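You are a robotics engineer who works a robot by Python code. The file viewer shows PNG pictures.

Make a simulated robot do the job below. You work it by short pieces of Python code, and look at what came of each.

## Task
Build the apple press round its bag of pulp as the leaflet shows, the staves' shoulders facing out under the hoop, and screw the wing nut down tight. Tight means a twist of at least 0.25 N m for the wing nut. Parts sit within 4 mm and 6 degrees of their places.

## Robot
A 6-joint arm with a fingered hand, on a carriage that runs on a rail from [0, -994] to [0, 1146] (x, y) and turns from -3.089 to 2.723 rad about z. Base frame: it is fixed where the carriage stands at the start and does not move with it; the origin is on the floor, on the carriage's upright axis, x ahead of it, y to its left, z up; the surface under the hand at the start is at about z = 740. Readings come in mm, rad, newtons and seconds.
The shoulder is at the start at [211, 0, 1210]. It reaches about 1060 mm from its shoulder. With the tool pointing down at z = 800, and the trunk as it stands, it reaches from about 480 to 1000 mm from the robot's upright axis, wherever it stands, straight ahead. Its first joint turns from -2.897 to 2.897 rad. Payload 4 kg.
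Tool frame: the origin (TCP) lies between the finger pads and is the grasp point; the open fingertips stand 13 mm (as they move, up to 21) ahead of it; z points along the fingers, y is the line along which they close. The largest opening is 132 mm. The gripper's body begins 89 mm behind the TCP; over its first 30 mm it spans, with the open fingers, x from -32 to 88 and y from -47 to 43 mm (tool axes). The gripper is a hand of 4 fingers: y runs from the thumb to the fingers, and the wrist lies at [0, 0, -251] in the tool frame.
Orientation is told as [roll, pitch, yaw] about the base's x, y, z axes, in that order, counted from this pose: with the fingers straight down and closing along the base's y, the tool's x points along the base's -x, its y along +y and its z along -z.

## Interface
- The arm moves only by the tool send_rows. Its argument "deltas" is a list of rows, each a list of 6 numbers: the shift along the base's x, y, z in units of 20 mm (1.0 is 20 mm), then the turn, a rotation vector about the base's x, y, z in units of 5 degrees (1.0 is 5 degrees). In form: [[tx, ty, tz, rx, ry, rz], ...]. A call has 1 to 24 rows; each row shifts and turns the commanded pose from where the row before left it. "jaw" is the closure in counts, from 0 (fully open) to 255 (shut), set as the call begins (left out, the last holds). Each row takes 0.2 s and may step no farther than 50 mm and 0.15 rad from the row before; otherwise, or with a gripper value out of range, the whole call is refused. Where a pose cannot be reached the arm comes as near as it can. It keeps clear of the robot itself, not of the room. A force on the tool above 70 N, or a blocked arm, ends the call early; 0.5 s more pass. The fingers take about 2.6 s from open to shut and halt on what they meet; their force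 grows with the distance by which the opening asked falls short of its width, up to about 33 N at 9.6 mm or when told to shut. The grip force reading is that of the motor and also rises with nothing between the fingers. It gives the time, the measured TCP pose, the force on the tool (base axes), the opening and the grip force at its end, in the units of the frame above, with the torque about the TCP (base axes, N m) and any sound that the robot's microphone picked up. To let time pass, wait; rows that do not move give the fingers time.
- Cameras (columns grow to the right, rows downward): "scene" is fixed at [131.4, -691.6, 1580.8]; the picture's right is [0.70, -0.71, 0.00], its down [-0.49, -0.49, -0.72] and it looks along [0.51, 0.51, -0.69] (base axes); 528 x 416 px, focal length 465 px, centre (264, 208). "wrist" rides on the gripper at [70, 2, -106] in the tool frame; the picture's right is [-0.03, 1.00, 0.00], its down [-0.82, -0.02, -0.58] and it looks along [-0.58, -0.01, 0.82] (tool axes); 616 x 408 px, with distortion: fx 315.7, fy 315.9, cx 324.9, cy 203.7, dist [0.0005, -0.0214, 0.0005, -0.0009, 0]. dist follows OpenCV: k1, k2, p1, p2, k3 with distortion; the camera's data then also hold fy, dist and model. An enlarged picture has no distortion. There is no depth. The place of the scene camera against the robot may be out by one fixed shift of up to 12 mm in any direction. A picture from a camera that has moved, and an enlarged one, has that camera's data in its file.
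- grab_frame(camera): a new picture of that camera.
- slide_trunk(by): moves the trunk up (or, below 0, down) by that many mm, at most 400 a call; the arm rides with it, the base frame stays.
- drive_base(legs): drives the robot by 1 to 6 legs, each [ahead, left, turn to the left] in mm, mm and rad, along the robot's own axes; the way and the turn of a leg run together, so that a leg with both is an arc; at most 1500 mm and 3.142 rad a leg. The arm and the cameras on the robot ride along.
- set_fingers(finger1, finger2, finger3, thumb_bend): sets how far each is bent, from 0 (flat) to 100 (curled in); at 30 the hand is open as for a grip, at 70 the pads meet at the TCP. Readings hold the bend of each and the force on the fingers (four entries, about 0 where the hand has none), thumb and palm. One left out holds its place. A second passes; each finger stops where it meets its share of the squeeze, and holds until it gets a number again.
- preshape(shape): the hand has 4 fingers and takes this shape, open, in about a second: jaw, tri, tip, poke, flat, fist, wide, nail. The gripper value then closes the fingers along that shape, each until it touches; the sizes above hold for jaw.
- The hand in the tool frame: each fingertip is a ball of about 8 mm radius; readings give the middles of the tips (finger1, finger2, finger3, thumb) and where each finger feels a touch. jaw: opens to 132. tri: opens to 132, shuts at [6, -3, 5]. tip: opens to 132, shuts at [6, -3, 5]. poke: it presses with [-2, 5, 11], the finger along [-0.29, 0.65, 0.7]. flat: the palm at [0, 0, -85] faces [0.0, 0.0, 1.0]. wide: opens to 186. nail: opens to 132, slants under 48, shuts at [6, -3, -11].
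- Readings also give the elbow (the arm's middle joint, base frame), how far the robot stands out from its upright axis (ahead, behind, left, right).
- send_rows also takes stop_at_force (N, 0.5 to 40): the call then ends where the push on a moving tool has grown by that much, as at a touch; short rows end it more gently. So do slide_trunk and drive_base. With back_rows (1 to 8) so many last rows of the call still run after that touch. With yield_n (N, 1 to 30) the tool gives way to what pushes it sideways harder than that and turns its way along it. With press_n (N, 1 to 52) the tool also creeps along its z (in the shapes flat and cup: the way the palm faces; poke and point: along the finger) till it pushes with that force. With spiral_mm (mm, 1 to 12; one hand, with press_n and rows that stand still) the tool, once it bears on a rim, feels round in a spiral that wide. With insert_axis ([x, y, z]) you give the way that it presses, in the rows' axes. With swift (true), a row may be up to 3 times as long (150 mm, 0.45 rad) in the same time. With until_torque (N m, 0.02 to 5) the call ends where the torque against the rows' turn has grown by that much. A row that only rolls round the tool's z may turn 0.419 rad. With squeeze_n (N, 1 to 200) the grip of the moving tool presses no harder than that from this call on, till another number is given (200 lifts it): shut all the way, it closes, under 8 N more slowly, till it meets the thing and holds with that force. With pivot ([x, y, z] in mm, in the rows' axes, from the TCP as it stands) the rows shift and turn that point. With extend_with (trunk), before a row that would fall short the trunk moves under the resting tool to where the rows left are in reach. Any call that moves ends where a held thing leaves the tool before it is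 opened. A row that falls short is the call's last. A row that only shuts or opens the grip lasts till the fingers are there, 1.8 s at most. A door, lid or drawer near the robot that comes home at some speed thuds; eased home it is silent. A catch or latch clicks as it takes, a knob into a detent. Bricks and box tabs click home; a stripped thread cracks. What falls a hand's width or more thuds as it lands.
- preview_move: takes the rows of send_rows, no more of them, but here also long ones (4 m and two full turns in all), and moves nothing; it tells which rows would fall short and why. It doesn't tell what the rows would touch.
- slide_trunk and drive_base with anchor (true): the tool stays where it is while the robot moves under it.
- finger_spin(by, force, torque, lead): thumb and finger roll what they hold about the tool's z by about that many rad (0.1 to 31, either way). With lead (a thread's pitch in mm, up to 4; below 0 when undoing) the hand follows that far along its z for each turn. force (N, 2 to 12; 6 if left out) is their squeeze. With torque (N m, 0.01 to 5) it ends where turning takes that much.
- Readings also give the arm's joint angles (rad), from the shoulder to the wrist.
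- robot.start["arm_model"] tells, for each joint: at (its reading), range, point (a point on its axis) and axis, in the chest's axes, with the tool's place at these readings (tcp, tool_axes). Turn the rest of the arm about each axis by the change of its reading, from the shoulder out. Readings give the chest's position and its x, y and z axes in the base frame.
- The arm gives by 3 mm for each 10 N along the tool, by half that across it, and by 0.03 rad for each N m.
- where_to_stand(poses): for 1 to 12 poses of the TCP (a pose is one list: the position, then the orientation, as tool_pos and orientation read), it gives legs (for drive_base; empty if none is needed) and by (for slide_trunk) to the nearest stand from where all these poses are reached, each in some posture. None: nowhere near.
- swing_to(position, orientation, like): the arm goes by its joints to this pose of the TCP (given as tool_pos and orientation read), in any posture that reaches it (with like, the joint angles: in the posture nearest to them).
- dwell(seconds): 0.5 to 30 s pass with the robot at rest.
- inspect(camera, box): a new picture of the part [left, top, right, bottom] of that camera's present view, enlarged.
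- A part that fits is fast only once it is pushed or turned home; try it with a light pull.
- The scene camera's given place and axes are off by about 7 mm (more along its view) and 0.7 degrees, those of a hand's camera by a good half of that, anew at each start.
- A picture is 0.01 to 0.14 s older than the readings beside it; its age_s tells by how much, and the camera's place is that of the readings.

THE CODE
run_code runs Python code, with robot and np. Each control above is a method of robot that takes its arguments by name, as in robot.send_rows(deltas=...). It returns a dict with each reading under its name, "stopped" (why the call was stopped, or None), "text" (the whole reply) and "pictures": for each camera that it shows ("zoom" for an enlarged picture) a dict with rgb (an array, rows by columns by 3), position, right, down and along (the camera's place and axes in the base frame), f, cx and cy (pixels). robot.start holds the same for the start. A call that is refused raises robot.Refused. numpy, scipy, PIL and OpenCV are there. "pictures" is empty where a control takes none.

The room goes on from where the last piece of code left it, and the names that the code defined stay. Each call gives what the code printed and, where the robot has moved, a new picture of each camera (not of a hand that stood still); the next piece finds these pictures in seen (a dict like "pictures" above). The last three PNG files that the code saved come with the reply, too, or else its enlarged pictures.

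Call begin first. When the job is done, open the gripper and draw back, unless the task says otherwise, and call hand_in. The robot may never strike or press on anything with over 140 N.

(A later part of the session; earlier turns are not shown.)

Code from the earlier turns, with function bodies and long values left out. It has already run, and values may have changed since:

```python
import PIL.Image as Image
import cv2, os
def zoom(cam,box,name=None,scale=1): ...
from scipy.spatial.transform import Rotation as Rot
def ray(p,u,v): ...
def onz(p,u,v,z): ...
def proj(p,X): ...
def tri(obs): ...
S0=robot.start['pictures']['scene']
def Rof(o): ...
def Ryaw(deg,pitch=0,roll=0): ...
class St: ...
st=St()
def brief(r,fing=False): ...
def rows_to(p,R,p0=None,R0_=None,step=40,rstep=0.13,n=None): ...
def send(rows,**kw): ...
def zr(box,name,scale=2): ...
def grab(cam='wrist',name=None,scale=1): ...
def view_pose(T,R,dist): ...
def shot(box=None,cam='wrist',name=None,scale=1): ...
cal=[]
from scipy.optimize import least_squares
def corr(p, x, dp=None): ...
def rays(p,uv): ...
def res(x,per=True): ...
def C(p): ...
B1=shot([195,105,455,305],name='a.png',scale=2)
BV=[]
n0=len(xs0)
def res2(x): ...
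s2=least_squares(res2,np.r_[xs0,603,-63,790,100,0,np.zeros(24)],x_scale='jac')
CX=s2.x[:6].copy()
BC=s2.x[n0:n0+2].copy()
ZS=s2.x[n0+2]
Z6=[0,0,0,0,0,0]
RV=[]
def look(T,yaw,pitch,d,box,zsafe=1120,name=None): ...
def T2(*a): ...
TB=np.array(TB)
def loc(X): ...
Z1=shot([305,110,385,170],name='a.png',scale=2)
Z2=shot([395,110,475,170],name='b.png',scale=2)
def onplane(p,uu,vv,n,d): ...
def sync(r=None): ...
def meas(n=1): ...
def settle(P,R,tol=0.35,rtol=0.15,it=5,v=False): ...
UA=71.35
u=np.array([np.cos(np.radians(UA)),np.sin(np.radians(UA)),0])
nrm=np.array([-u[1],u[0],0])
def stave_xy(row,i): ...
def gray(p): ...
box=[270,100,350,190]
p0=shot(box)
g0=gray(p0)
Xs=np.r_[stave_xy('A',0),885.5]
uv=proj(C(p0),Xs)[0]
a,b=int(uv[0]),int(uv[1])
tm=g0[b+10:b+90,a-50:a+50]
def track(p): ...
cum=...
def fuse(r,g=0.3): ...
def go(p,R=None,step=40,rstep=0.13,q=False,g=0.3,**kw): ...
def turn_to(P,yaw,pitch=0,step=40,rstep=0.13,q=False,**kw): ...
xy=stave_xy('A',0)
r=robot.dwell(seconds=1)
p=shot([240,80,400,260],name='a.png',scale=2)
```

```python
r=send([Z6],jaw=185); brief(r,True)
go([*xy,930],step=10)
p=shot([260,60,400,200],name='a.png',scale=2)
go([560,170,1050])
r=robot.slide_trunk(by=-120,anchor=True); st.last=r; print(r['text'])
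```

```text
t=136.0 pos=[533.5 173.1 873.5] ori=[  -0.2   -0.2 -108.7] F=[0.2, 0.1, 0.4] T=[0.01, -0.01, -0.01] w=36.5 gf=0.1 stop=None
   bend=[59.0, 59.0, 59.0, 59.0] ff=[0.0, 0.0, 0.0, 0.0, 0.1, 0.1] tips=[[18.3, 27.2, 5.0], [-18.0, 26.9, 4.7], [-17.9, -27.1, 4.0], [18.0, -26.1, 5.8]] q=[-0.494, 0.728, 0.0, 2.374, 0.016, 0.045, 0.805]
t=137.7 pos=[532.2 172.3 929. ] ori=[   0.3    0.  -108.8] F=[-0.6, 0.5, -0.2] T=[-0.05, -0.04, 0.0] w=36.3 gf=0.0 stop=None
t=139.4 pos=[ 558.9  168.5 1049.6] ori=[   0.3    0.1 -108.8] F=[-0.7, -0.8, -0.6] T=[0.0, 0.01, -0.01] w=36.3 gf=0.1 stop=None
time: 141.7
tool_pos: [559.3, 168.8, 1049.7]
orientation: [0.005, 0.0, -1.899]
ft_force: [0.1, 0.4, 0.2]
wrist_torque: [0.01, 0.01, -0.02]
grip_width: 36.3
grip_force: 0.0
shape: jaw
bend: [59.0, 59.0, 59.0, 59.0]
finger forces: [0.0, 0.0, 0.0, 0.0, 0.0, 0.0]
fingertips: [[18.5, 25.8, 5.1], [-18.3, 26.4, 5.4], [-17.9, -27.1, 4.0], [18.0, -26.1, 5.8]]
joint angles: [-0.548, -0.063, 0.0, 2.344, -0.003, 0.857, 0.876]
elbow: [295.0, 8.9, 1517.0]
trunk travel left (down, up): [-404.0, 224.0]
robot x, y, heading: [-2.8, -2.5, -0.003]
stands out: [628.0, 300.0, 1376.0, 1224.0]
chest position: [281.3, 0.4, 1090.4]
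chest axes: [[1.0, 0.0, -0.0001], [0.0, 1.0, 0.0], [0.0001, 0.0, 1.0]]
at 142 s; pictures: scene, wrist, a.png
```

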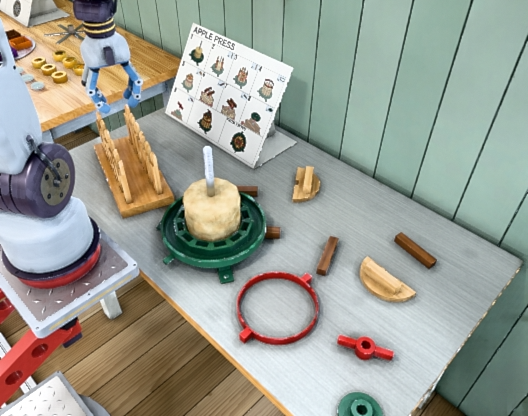

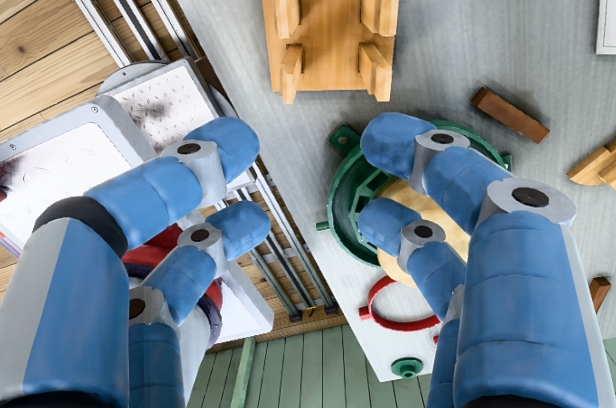

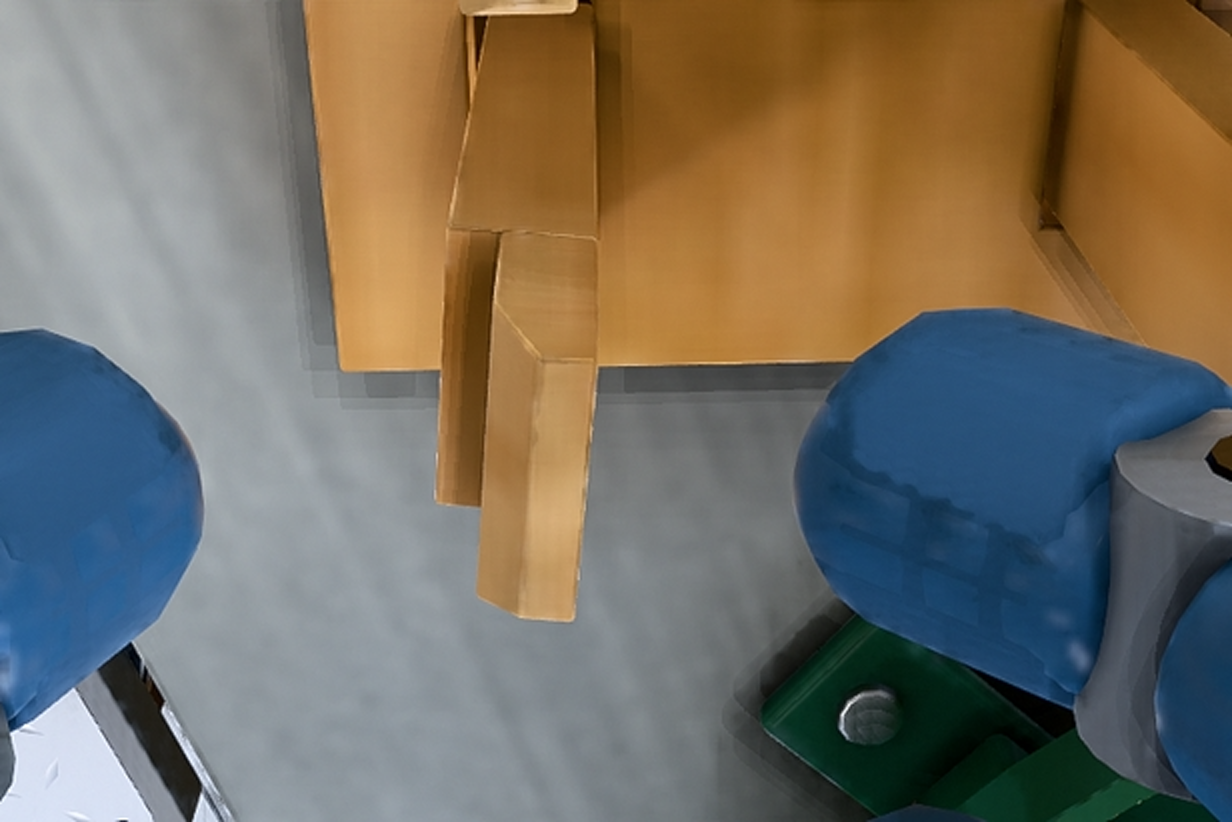

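```python
r=robot.drive_base(legs=[[0,-200,0]],anchor=True); st.last=r; brief(r,True); print(r['robot x, y, heading'],r['chest position'])
r=robot.drive_base(legs=[[0,0,0.7]],anchor=True); st.last=r; brief(r,True); print(r['robot x, y, heading'],r['chest position'])
```

```text
t=146.2 pos=[ 558.8  167.2 1049.4] ori=[   0.3    0.  -108.8] F=[0.5, -0.9, -1.1] T=[0.01, -0.01, -0.01] w=36.3 gf=0.2 stop=None
   bend=[59.0, 59.0, 59.0, 59.0] ff=[0.0, 0.0, 0.1, 0.0, 0.1, 0.0] tips=[[18.5, 25.8, 5.1], [-18.3, 26.4, 5.4], [-17.9, -27.1, 4.0], [18.0, -26.1, 5.8]] q=[-0.927, 0.232, 0.0, 1.981, -0.005, 0.927, 1.255]
[-1.4, -205.8, 0.003] [280.9, -203.0, 1089.7]
t=152.3 pos=[ 563.9  161.2 1048.8] ori=[   0.3   -0.2 -109.1] F=[-0.6, -0.3, -0.3] T=[0.01, -0.05, 0.01] w=36.3 gf=0.0 stop=None
   bend=[59.0, 59.0, 59.0, 59.0] ff=[0.0, 0.1, 0.0, 0.1, 0.0, 0.1] tips=[[18.5, 25.8, 5.1], [-18.3, 26.4, 5.4], [-17.9, -27.1, 4.0], [18.0, -26.1, 5.8]] q=[0.195, 0.086, 0.0, 2.175, -0.009, 0.878, 0.831]
[1.9, -205.5, 0.688] [217.3, -24.3, 1091.5]
at 152 s; pictures: scene, wrist
```

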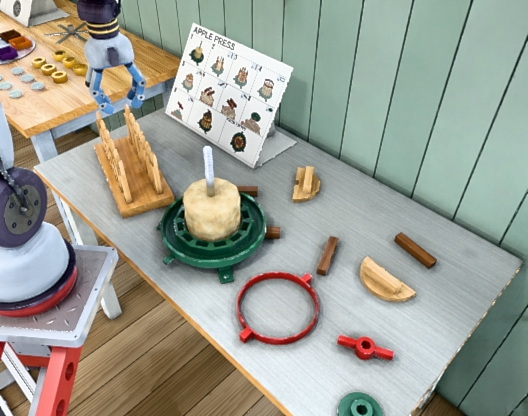

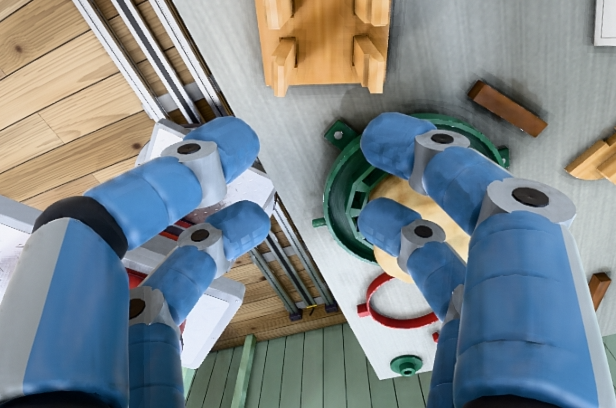

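```python
r=robot.drive_base(legs=[[0,0,0.65]],anchor=True); st.last=r; brief(r,True); print(r['robot x, y, heading'],r['chest position'])
sync(); 
go([600,130,1060],g=0.5); go([615,90,1040],g=0.4)
turn_to([617,60,1020],-90)
def overlay(p,lines,name=None,scale=2,col=(255,0,255),im=None,gain=1.0):
    if im is None: im=np.clip(cv2.resize(p['rgb'],None,fx=scale,fy=scale,interpolation=cv2.INTER_CUBIC)*gain,0,255).astype(np.uint8)
    for L in lines:
        q=(proj(p,L)*scale-0.5)*16
        cv2.polylines(im,[np.round(q).astype(np.int32)],False,col,1,cv2.LINE_AA,4)
    if name: Image.fromarray(im).save(name)
    return im
def er(th): return np.array([np.cos(np.radians(th)),np.sin(np.radians(th)),0])
def sock(th,z=None,w=28.5,t=14.6,R_=78.7):
    c=np.r_[BC,ZS if z is None else z]+er(th)*R_
    return np.array([c+er(th)*a*t/2+er(th+90)*b*w/2 for a,b in [(1,1),(1,-1),(-1,-1),(-1,1),(1,1)]])
p=shot([245,60,405,170]); overlay(C(p),[sock(t) for t in range(0,360,30)],'a.png',gain=1.5); 
```

```text
t=157.9 pos=[ 561.9  164.1 1049.5] ori=[   0.3   -0.1 -108.8] F=[0.9, 0.3, 0.3] T=[-0.03, -0.04, 0.03] w=36.3 gf=0.0 stop=None
   bend=[59.0, 59.0, 59.0, 59.0] ff=[0.1, 0.1, 0.1, 0.0, 0.0, 0.1] tips=[[18.5, 25.8, 5.1], [-18.3, 26.4, 5.4], [-17.9, -27.1, 4.0], [18.0, -26.1, 5.8]] q=[1.159, 0.323, 0.0, 1.847, -0.003, 0.969, 0.517]
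[1.7, -203.6, 1.346] [62.7, 72.4, 1091.0]
t=158.8 pos=[ 599.3  131.1 1060. ] ori=[   0.1    0.  -108.4] F=[0.4, 0.8, 0.5] T=[-0.01, 0.0, 0.0] w=36.3 gf=0.1 stop=None
t=159.5 pos=[ 614.3   89.7 1039.9] ori=[  -0.1    0.2 -108.9] F=[-0.7, 0.1, 0.3] T=[0.01, 0.05, -0.01] w=36.3 gf=0.0 stop=None
t=160.6 pos=[ 618.5   58.3 1019.2] ori=[  0.    0.2 -90.1] F=[0.6, 0.2, -0.2] T=[-0.03, 0.02, 0.0] w=36.3 gf=0.0 stop=None
at 161 s; pictures: scene, wrist, a.png
```

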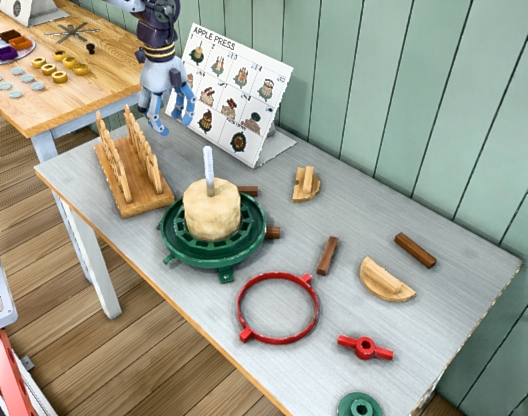

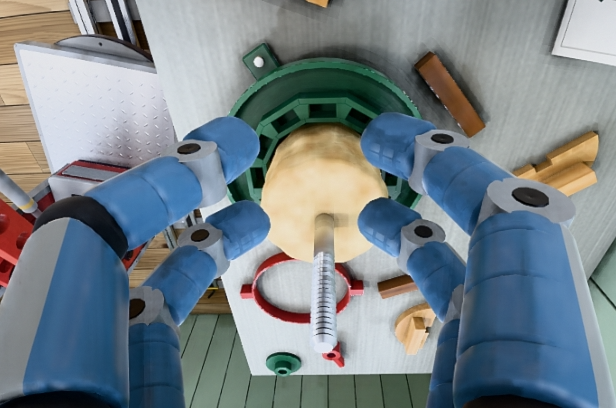

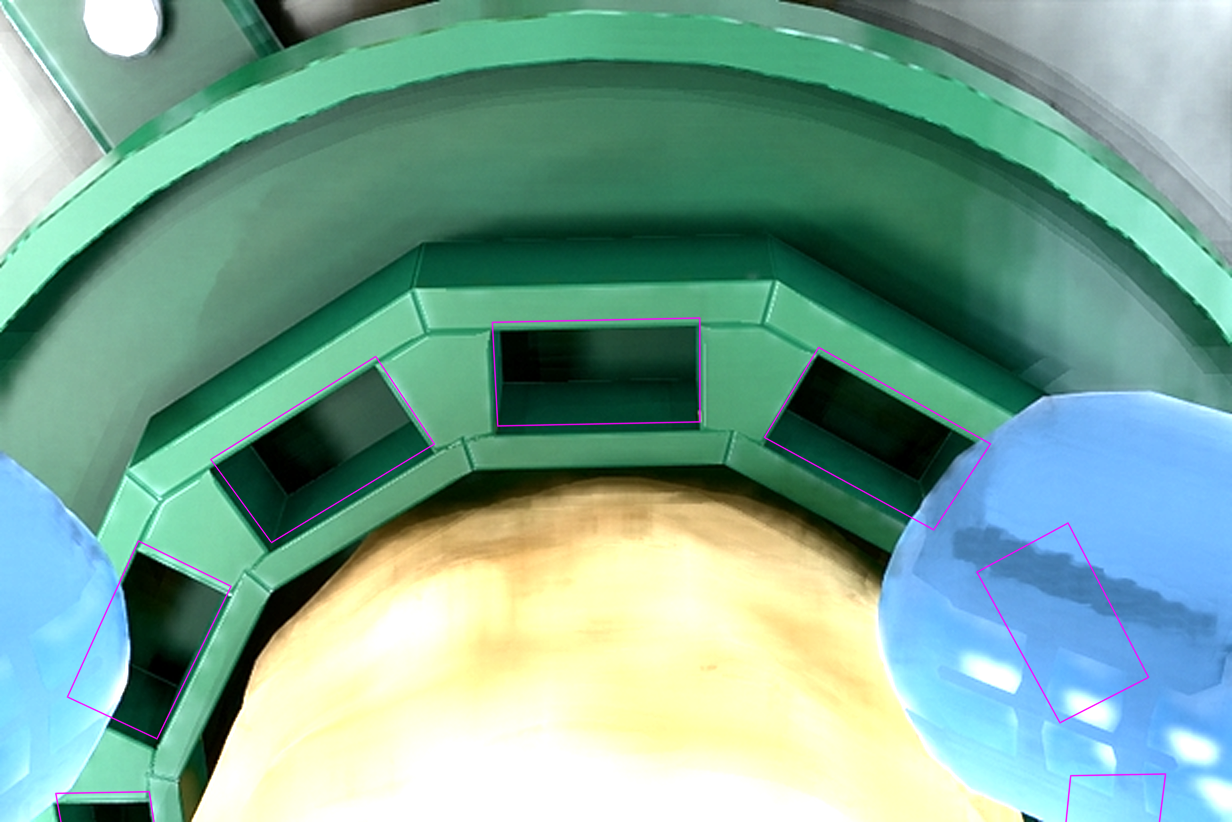

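```python
def fingers(**kw):
    r=robot.set_fingers(**kw); st.last=r; return r
def fb(r): print(f"   bend={r['bend']} ff={r['finger forces']} tips={r['fingertips']} touch={r.get('touch')} F={r['ft_force']} T={r['wrist_torque']} gf={r['grip_force']}")
GP=np.array([-18.,0,4])
def tcp_for(X,R,g=GP): return np.array(X,float)-R@g
R=Ryaw(UA-180); xy=stave_xy('A',0)
P=tcp_for([*xy,870],R)
turn_to([P[0],P[1],1000],UA-180)
fb(fingers(finger1=54,thumb_bend=54,finger2=62,finger3=62))
go([P[0],P[1],930]); go([P[0],P[1],897]); go(P,step=8,stop_at_force=4)
p=shot([240,100,400,290],name='a.png',scale=2)
print(proj(C(p),[[*xy,885.5]])*2)
```

```text
t=162.3 pos=[ 536.7  191.5 1001.4] ori=[   0.1   -0.2 -108.6] F=[-0.7, -0.2, 0.0] T=[0.01, 0.0, -0.01] w=36.3 gf=0.0 stop=None
   bend=[54.0, 62.0, 62.0, 55.0] ff=[0.0, 0.0, 0.0, 0.0, 0.0, 0.0] tips=[[18.2, 33.8, 5.4], [-18.4, 22.2, 5.4], [-17.8, -21.0, 5.1], [18.4, -33.6, 5.6]] touch=None F=[0.1, 0.5, -0.7] T=[-0.01, 0.02, 0.03] gf=0.1
t=164.0 pos=[538.5 191.  931.2] ori=[  -0.2   -0.1 -108.3] F=[-0.3, 0.8, -1.1] T=[0.01, 0.0, -0.02] w=52.9 gf=0.0 stop=None
t=164.6 pos=[537.9 191.6 897. ] ori=[  -0.1   -0.2 -108.9] F=[0.2, 0.3, 0.7] T=[-0.01, 0.03, -0.01] w=52.9 gf=0.0 stop=None
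t=165.8 pos=[539.1 190.4 872.3] ori=[  -0.1   -0.2 -108.9] F=[0.3, 0.2, -0.2] T=[-0.01, 0.02, -0.02] w=52.9 gf=0.1 stop=None
[[577.7 664.9]]
at 166 s; pictures: scene, wrist, a.png
```

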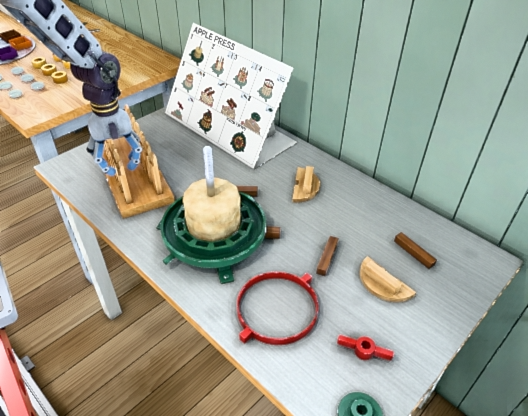

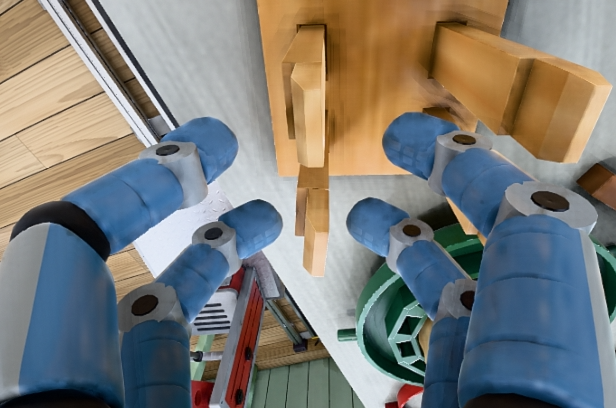

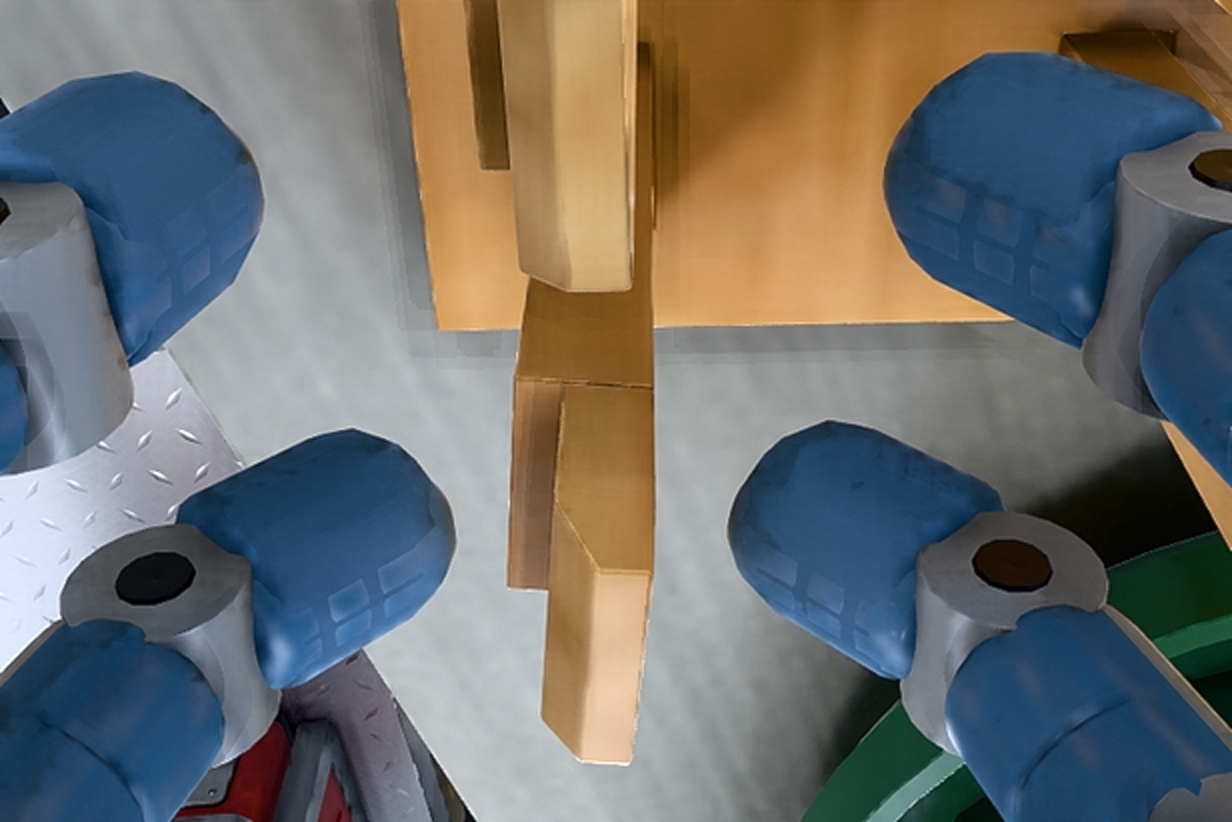

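```python
fb(fingers(finger2=76,finger3=76))
r=robot.dwell(seconds=1); fb(r); print(r['grip_width'])
p=shot([240,100,400,290],name='a.png',scale=2)
zoom('scene',[90,135,160,195],'b.png',2)
```

```text
bend=[54.0, 70.0, 70.0, 54.0] ff=[0.0, 3.7, 3.7, 0.1, 0.0, 0.0] tips=[[18.2, 33.8, 5.4], [-17.3, 10.5, 0.7], [-17.6, -10.4, 2.3], [18.4, -33.6, 5.6]] touch=[None, [-17.7, 5.0, 2.1], [-19.0, -3.9, 1.6], None] F=[-0.3, 0.8, 0.0] T=[0.03, 0.03, -0.01] gf=3.6
   bend=[54.0, 70.0, 70.0, 54.0] ff=[0.0, 4.4, 4.3, 0.2, 0.0, 0.1] tips=[[18.2, 33.8, 5.4], [-17.3, 10.5, 0.7], [-17.6, -10.4, 2.3], [18.4, -33.6, 5.6]] touch=[None, [-18.0, 5.6, 2.1], [-18.2, -3.8, 2.0], None] F=[0.1, 0.8, -0.7] T=[0.03, -0.03, 0.03] gf=4.0
52.9
at 169 s; pictures: scene, wrist, a.png, b.png
```

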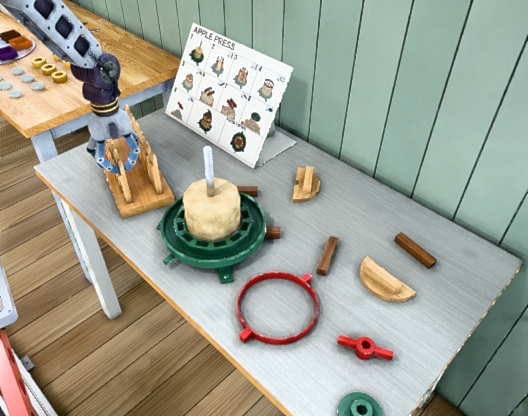

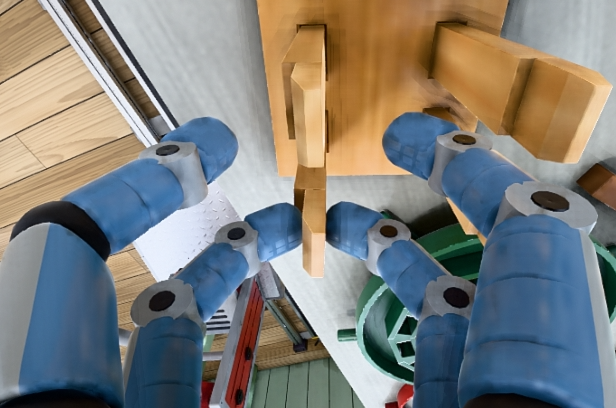

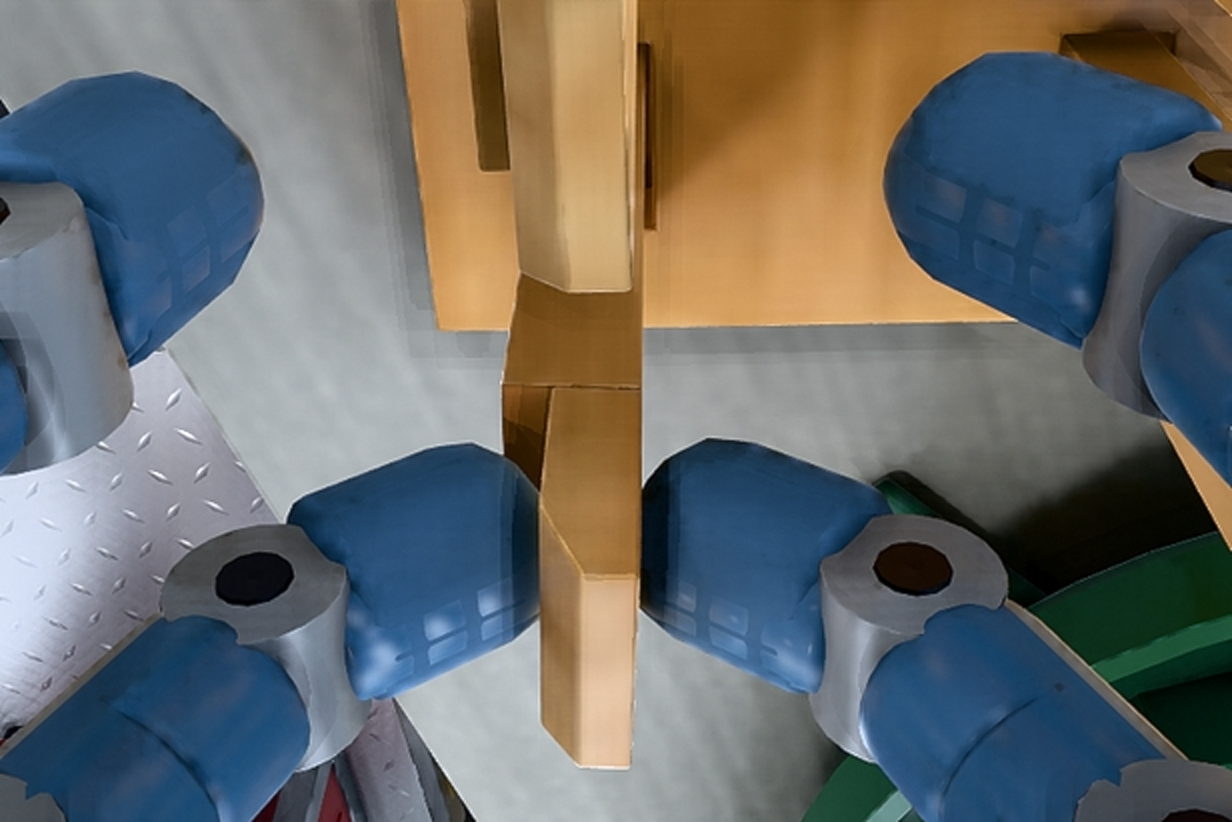

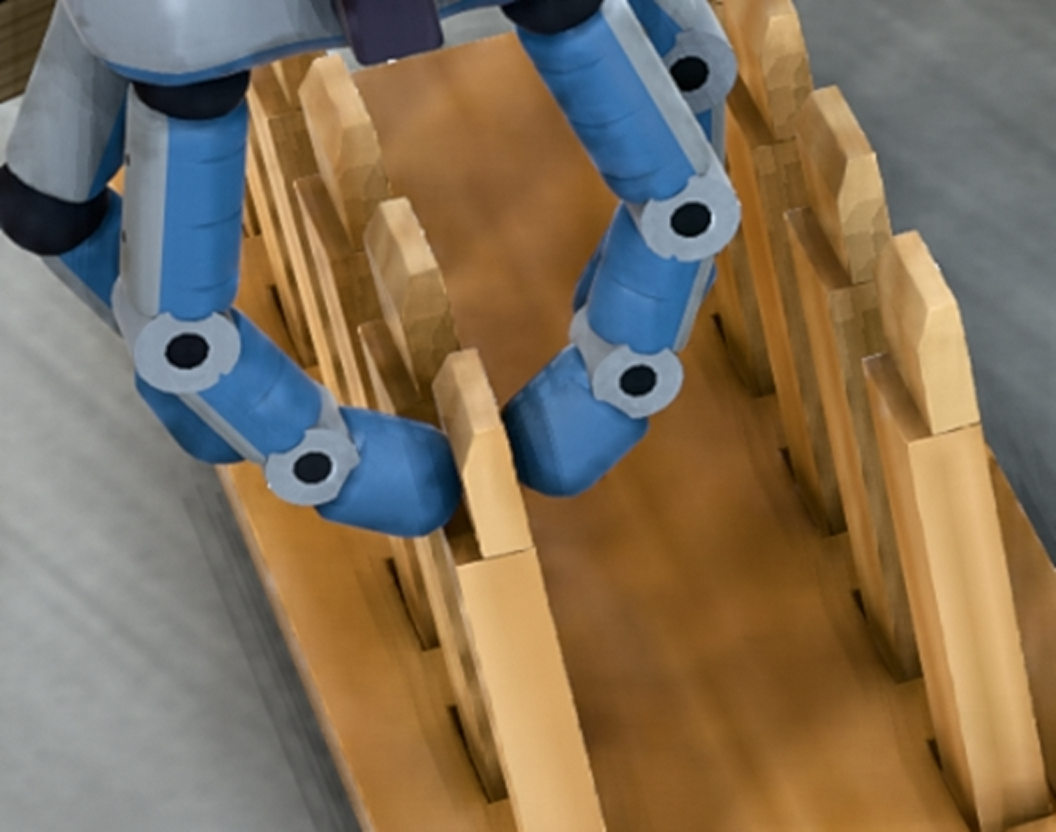

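```python
r=send([Z6],squeeze_n=24); fb(r)
fb(fingers(finger2=80,finger3=80))
r=robot.dwell(seconds=1); fb(r)
P1=st.p.copy()
go(P1+[0,0,35],step=5); fb(st.last)
go(P1+[0,0,160],step=20); fb(st.last)
p=shot([250,70,390,290],name='a.png',scale=2)
zoom('scene',[80,60,160,170],'b.png',2)
```

```text
bend=[54.0, 70.0, 70.0, 54.0] ff=[0.0, 4.3, 4.3, 0.1, 0.0, 0.0] tips=[[18.2, 33.8, 5.4], [-17.3, 10.5, 0.7], [-17.6, -10.4, 2.3], [18.4, -33.6, 5.6]] touch=[None, [-18.6, 4.5, 2.8], [-19.0, -4.5, 2.0], None] F=[-0.3, -0.4, -0.3] T=[0.01, -0.02, 0.03] gf=4.1
   bend=[54.0, 70.0, 70.0, 54.0] ff=[0.0, 7.1, 6.9, 0.1, 0.1, 0.1] tips=[[18.2, 33.8, 5.4], [-17.2, 9.9, 1.5], [-17.6, -10.4, 2.3], [18.4, -33.6, 5.6]] touch=[None, [-18.3, 4.2, 2.4], [-19.2, -3.8, 2.1], None] F=[-1.1, -0.2, 0.5] T=[-0.02, -0.01, 0.04] gf=6.6
   bend=[54.0, 70.0, 70.0, 54.0] ff=[0.0, 7.0, 7.0, 0.0, 0.0, 0.1] tips=[[18.2, 33.8, 5.4], [-17.2, 9.9, 1.5], [-17.6, -10.4, 2.3], [18.4, -33.6, 5.6]] touch=[None, [-17.8, 4.8, 2.0], [-18.8, -4.2, 2.3], None] F=[0.0, 0.6, -0.5] T=[0.04, -0.01, 0.0] gf=7.7
t=172.7 pos=[539.6 190.6 907.9] ori=[   0.    -0.1 -108.9] F=[0.7, -0.6, 0.5] T=[0.02, 0.0, -0.03] w=52.9 gf=6.8 stop=None
   bend=[54.0, 70.0, 70.0, 54.0] ff=[0.0, 7.1, 7.0, 0.0, 0.0, 0.1] tips=[[18.2, 33.8, 5.4], [-17.2, 9.9, 1.5], [-17.6, -10.4, 2.3], [18.4, -33.6, 5.6]] touch=[None, [-17.7, 5.9, 2.0], [-18.8, -4.4, 3.0], None] F=[0.7, -0.6, 0.5] T=[0.02, 0.0, -0.03] gf=6.8
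t=174.6 pos=[ 540.5  190.3 1034.4] ori=[  -0.1   -0.2 -108.5] F=[-0.3, 0.1, 0.5] T=[0.03, -0.02, -0.03] w=52.9 gf=7.0 stop=None
   bend=[54.0, 70.0, 70.0, 54.0] ff=[0.0, 7.0, 7.0, 0.2, 0.0, 0.0] tips=[[18.2, 33.8, 5.4], [-17.2, 9.9, 1.5], [-17.6, -10.4, 2.3], [18.4, -33.6, 5.6]] touch=[None, [-18.2, 5.5, 2.0], [-18.7, -5.0, 1.7], None] F=[-0.3, 0.1, 0.5] T=[0.03, -0.02, -0.03] gf=7.0
at 175 s; pictures: scene, wrist, a.png, b.png
```

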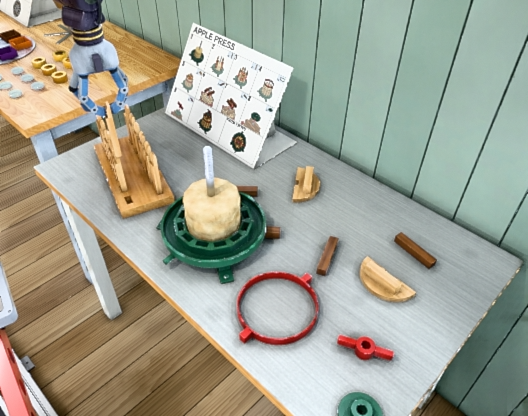

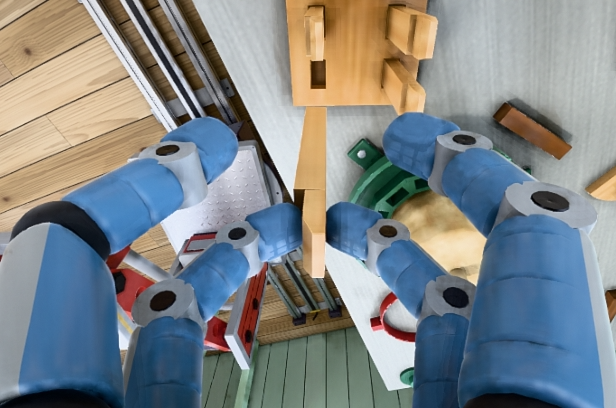

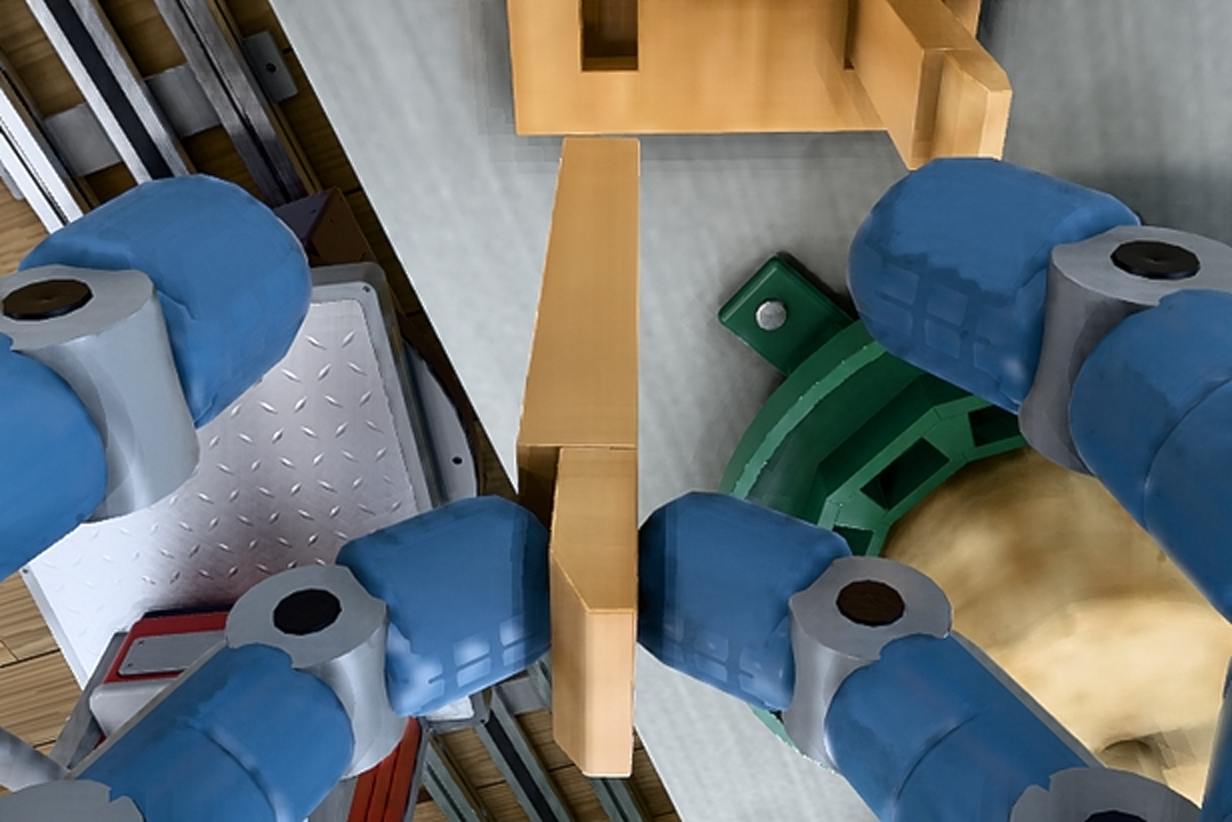

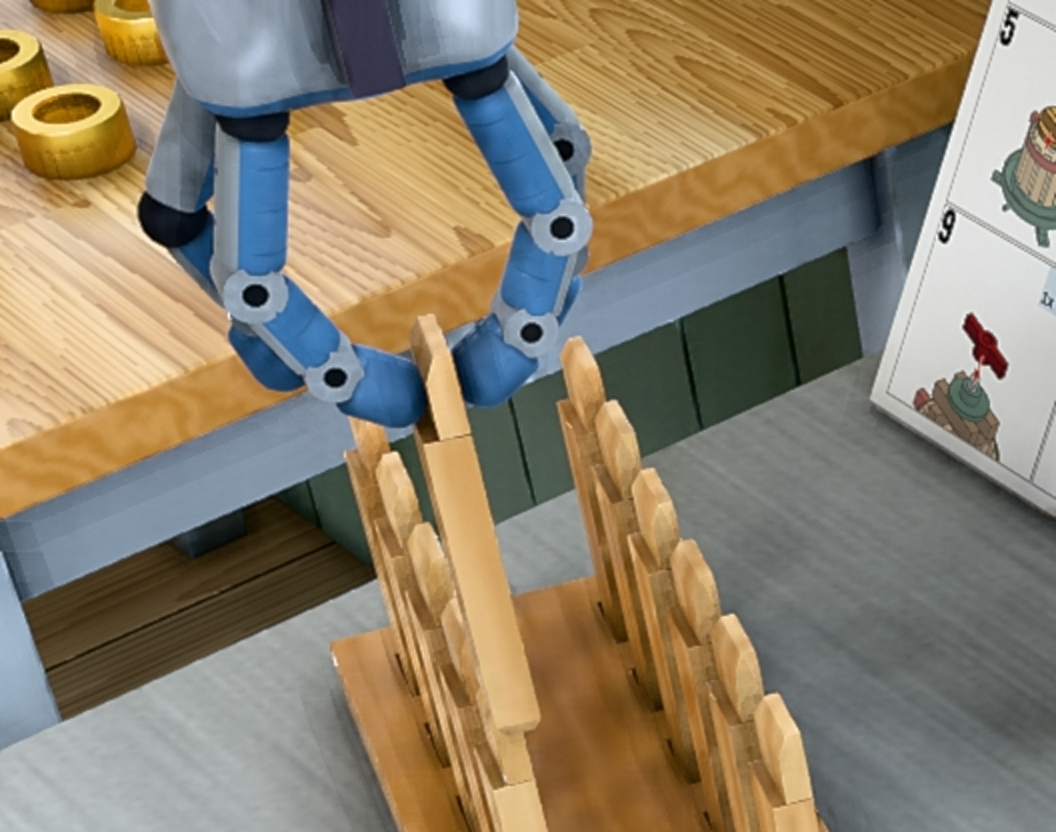

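```python
allsh=cal+BV+RV+[B1,Z1,Z2]
cp=np.array([p_['tR'].T@(p_['position']-p_['tp']) for p_ in allsh]); 
cR=Rot.from_matrix([p_['tR'].T@np.stack([p_['right'],p_['down'],p_['along']],1) for p_ in allsh]).mean().as_matrix()
with np.printoptions(precision=4): print(cp.mean(0),cp.std(0)); print(cR.T)
CP0=np.array([70,2,-106.]); 
def camtool(p):  # camera in tool frame, corrected
    q={k:p[k] for k in p if k in('f','cx','cy','fy','dist','rgb')}; q.update(position=cp.mean(0)*0.5+CP0*0.5,right=cR[:,0],down=cR[:,1],along=cR[:,2]); return corr(q,CX)
def camat(p,P,R):
    q=camtool(p); q['position']=np.array(P)+R@q['position']
    for k in('right','down','along'): q[k]=R@q[k]
    return q
HOLD0=p
SA=zoom('scene',[155,140,275,285],'a.png',2)
SB=zoom('scene',[90,100,180,220],'b.png',2)
SC=zoom('scene',[100,130,130,175],'c.png',2)
print(camtool(p)['position'])
```

```text
[  69.8508    2.0632 -104.9351] [1.3176 0.8992 0.6782]
[[-0.0258  0.9997  0.0001]
 [-0.8162 -0.021  -0.5774]
 [-0.5772 -0.015   0.8165]]
[  66.7    6.7 -100. ]
at 175 s; pictures: a.png, b.png, c.png
```

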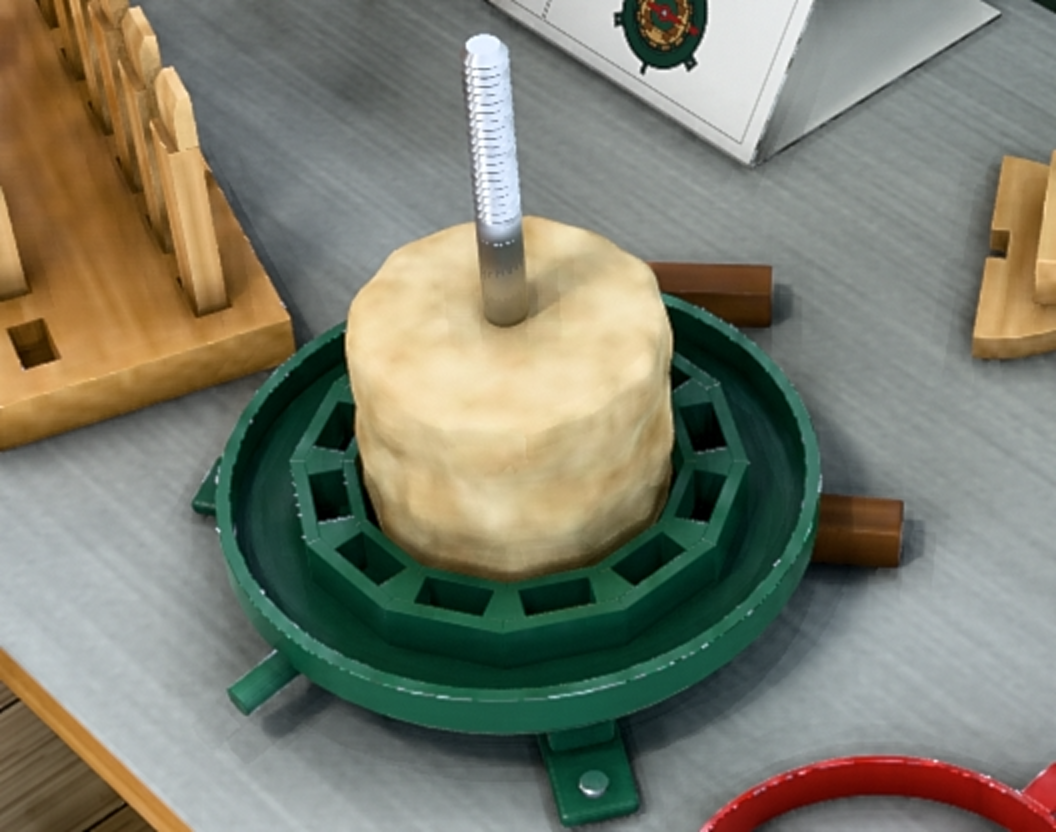

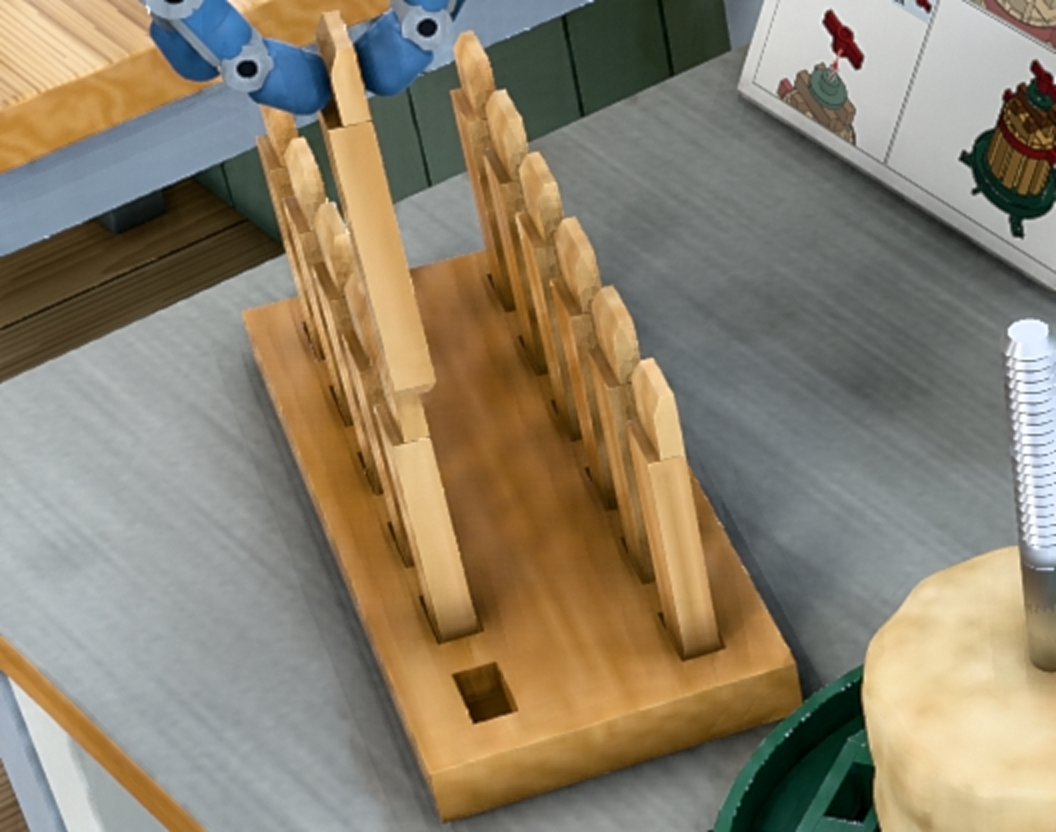

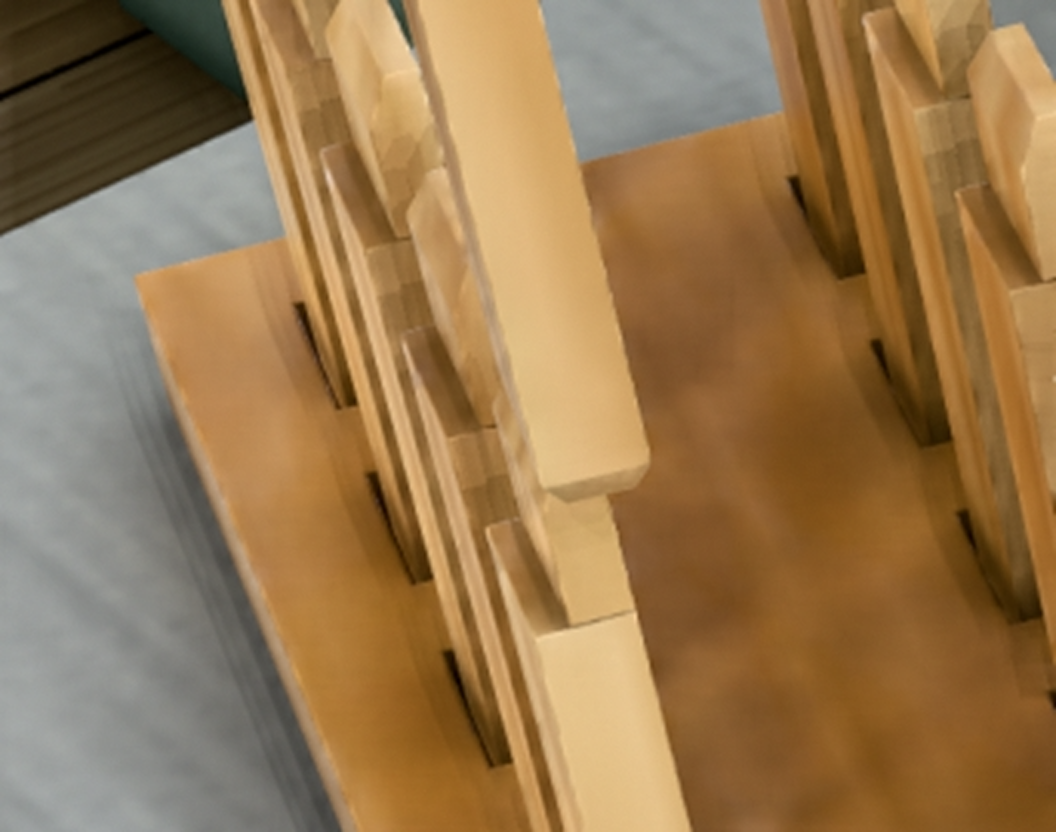

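```python
RR=s2.x[n0+3]
def ringc(a): return np.r_[BC,ZS]+er(a)*RR
sobs=[(SA,(483,44),(617.3,-63.8,1007.3))]+[(SA,uv_,ringc(a)) for a,uv_ in {225:(499,631),195:(385,610),165:(306,544),135:(290,461),255:(624,612),285:(717,548),315:(748,463),345:(719,384)}.items()]+[(SA,(593,781),np.r_[BC,749.7]+er(240)*136.7),(SB,(428,776),(492.2,151.7,767.3)),(SB,(796,663),(623.1,106.6,767.8)),(SB,(242,311),(594.3,453.7,767.3)),(SB,(651,374),TB[0]),(SB,(469,38),TB[5])]
def rs(x): return np.r_[np.concatenate([(proj(corr(p_,x),X)[0]*2-uv_)/1.5 for p_,uv_,X in sobs]),x[:3]/12,x[3:]/0.015]
ss=least_squares(rs,np.zeros(6)); SX=ss.x; print(SX[:3],np.degrees(SX[3:])); print(ss.fun)
def CS(p): return corr(p,SX)
# stave frame: origin head top (centre of the 9mm tongue), x along width, y towards back face (shoulder at -y), z down.
SW,ST_,SH=27.7,13.6,25.4
def stave_pts(L): 
    return dict(topNL=(SW/2-2.1,0,0),topNR=(SW/2-2.1,4.5,0),topFL=(-SW/2+2.1,0,0),topFR=(-SW/2+2.1,4.5,0),shNL=(SW/2,4.5-ST_,SH),shNR=(SW/2,4.5,SH),ftNL=(SW/2,4.5-ST_,L),ftNR=(SW/2,4.5,L),ftFL=(-SW/2,4.5-ST_,L),ftFR=(-SW/2,4.5,L),shFR=(-SW/2,4.5,SH),shFL=(-SW/2,4.5-ST_,SH),botFL=(-SW/2+2,6.5-ST_,L+4),botFR=(-SW/2+2,2.5,L+4))
ct=camtool(HOLD0); Pn,Rn=st.p.copy(),st.R.copy()
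wob=dict(topNL=(588,611),topNR=(632,610),topFL=(586,776),topFR=(629,776),shNL=(519,445),shNR=(636,448),ftNL=(564,139),ftNR=(639,139))
def rh(x):
    Rh=Rot.from_rotvec(x[3:6]).as_matrix(); pts=stave_pts(x[6]); W=lambda k:x[:3]+Rh@np.array(pts[k])
    o=[(proj(ct,W(k))[0]*2-v)/1.5 for k,v in wob.items()]
    for p_,k,v in [(SC,'ftFL',(541,488)),(SC,'ftFR',(650,461)),(SB,'shFL',(329,129)),(SB,'shFR',(372,121))]:
        o.append((proj(CS(p_),Pn+x[7:10]+Rn@W(k))[0]*2-v)/2)
    o.append(x[7:10]/0.8)
    return np.concatenate(o)
sh=least_squares(rh,[-18,0,-12,0,0,0,136,0,0,0]); print(sh.x[:3],np.degrees(sh.x[3:6]),sh.x[6:],sh.fun)
```

```text
[8.7 4.1 3.3] [ 0.5  0.4 -0.1]
[-1.6  1.6  2.1  2.2 -1.2  0.  -0.2  1.1 -0.1  0.9  1.3 -1.5 -0.4 -1.8  0.7 -0.7  0.9 -0.1  0.9  3.  -0.8 -4.2 -2.1 -3.4 -0.9 -1.   0.3 -0.9  1.4  5.3  0.7
  0.3  0.3  0.5  0.5 -0.1]
[-19.6  -0.1 -13. ] [-0.2  0.6  2.7] [128.6   1.4  -1.4  -1.1] [-0.1 -0.3  1.5  1.1  0.8 -1.4 -0.2 -0.8 -2.   0.6  0.   0.6  0.5 -0.6 -0.3  0.8  0.6 -0.3  0.   0.2 -1.8  0.1 -1.5 -0.6  1.8 -1.7 -1.4]
at 175 s; pictures: none, as the robot has not moved
```

```python
SL=128.8; SLB=SL+4
def stave_lines(L=SL):
    a=SW/2;yl=4.5-ST_;yr=4.5
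    return [np.array(x,float) for x in [[(a,yl,SH),(a,yl,L)],[(a,yr,SH),(a,yr,L)],[(a,yl,L),(a,yr,L)],[(a,yl,SH),(a,yr,SH)],[(a-2.1,0,0),(-a+2.1,0,0)],[(a-2.1,yr,0),(-a+2.1,yr,0)],[(-a+2.1,0,0),(-a+2.1,yr,0)],[(a-2.1,0,0),(a-2.1,yr,0)]]]
def place_pose(th,h,zfoot,off=(0,0)):
    ys=-er(th); zs=np.array([0,0,-1.]); Rs=np.stack([np.cross(ys,zs),ys,zs],1)
    Rh=Rot.from_rotvec(h[3:6]).as_matrix(); Rt=Rs@Rh.T
    foot=h[:3]+Rh@np.array([0,4.5-ST_/2,SLB])
    return np.r_[BC+off,zfoot]+er(th)*78.7-Rt@foot, Rt
def yaw_for(th): 
    y=(th+90)%360
    return y-360 if y>65 else y
h=sh.x[:6].copy(); th=180
P,R=place_pose(th,h,ZS+6); print(P)
go([st.p[0],st.p[1],1150])
turn_to([P[0],P[1],1150],yaw_for(th),step=30,rstep=0.1)
go([P[0],P[1],1040],R); go([P[0],P[1],P[2]+25],R,step=20); go(P,R,step=8,stop_at_force=3)
def show_place(th,h,name='a.png'):
    p=shot([275,65,365,135]); ct=camtool(p); Rh=Rot.from_rotvec(h[3:6]).as_matrix()
    im=overlay(ct,[h[:3]+L@Rh.T for L in stave_lines()],col=(0,255,255),gain=1.2)
    overlay(camat(p,st.p,st.R),[sock(t) for t in (th-30,th,th+30)],name,im=im); return p
def scene_at(X,half=25,name='b.png',scale=2):
    uv=proj(CS(S0),X)[0]; return zoom('scene',[max(0,uv[0]-half*1.27),max(0,uv[1]-half),min(528,uv[0]+half*1.27),min(416,uv[1]+half)],name,scale)
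PL=show_place(th,h); scene_at(np.r_[BC,ZS+10]+er(th)*78.7)
```

```text
[539.9 -44.4 922.3]
t=176.1 pos=[ 540.8  190.6 1148.5] ori=[   0.1   -0.1 -108.5] F=[-0.3, 0.2, 0.0] T=[0.01, -0.01, 0.0] w=52.9 gf=6.6 stop=None
t=178.0 pos=[ 539.6  -44.  1152.3] ori=[  0.1   0.5 -90.2] F=[-0.1, -0.2, 0.0] T=[0.05, 0.02, 0.01] w=52.9 gf=7.5 stop=None
t=179.0 pos=[ 540.3  -43.3 1040.1] ori=[ -0.2  -0.5 -87.5] F=[0.4, -0.3, -1.0] T=[0.02, 0.02, 0.02] w=53.0 gf=7.0 stop=None
t=180.3 pos=[538.9 -45.9 946.1] ori=[ -0.2  -0.5 -87.6] F=[-0.9, -0.2, -0.2] T=[0.0, 0.02, 0.01] w=53.0 gf=7.2 stop=None
t=181.8 pos=[538.8 -45.6 923. ] ori=[ -0.1  -0.5 -87.1] F=[-1.1, -0.4, 0.0] T=[0.04, -0.01, 0.03] w=53.0 gf=7.3 stop=None
at 182 s; pictures: scene, wrist, a.png, b.png
```

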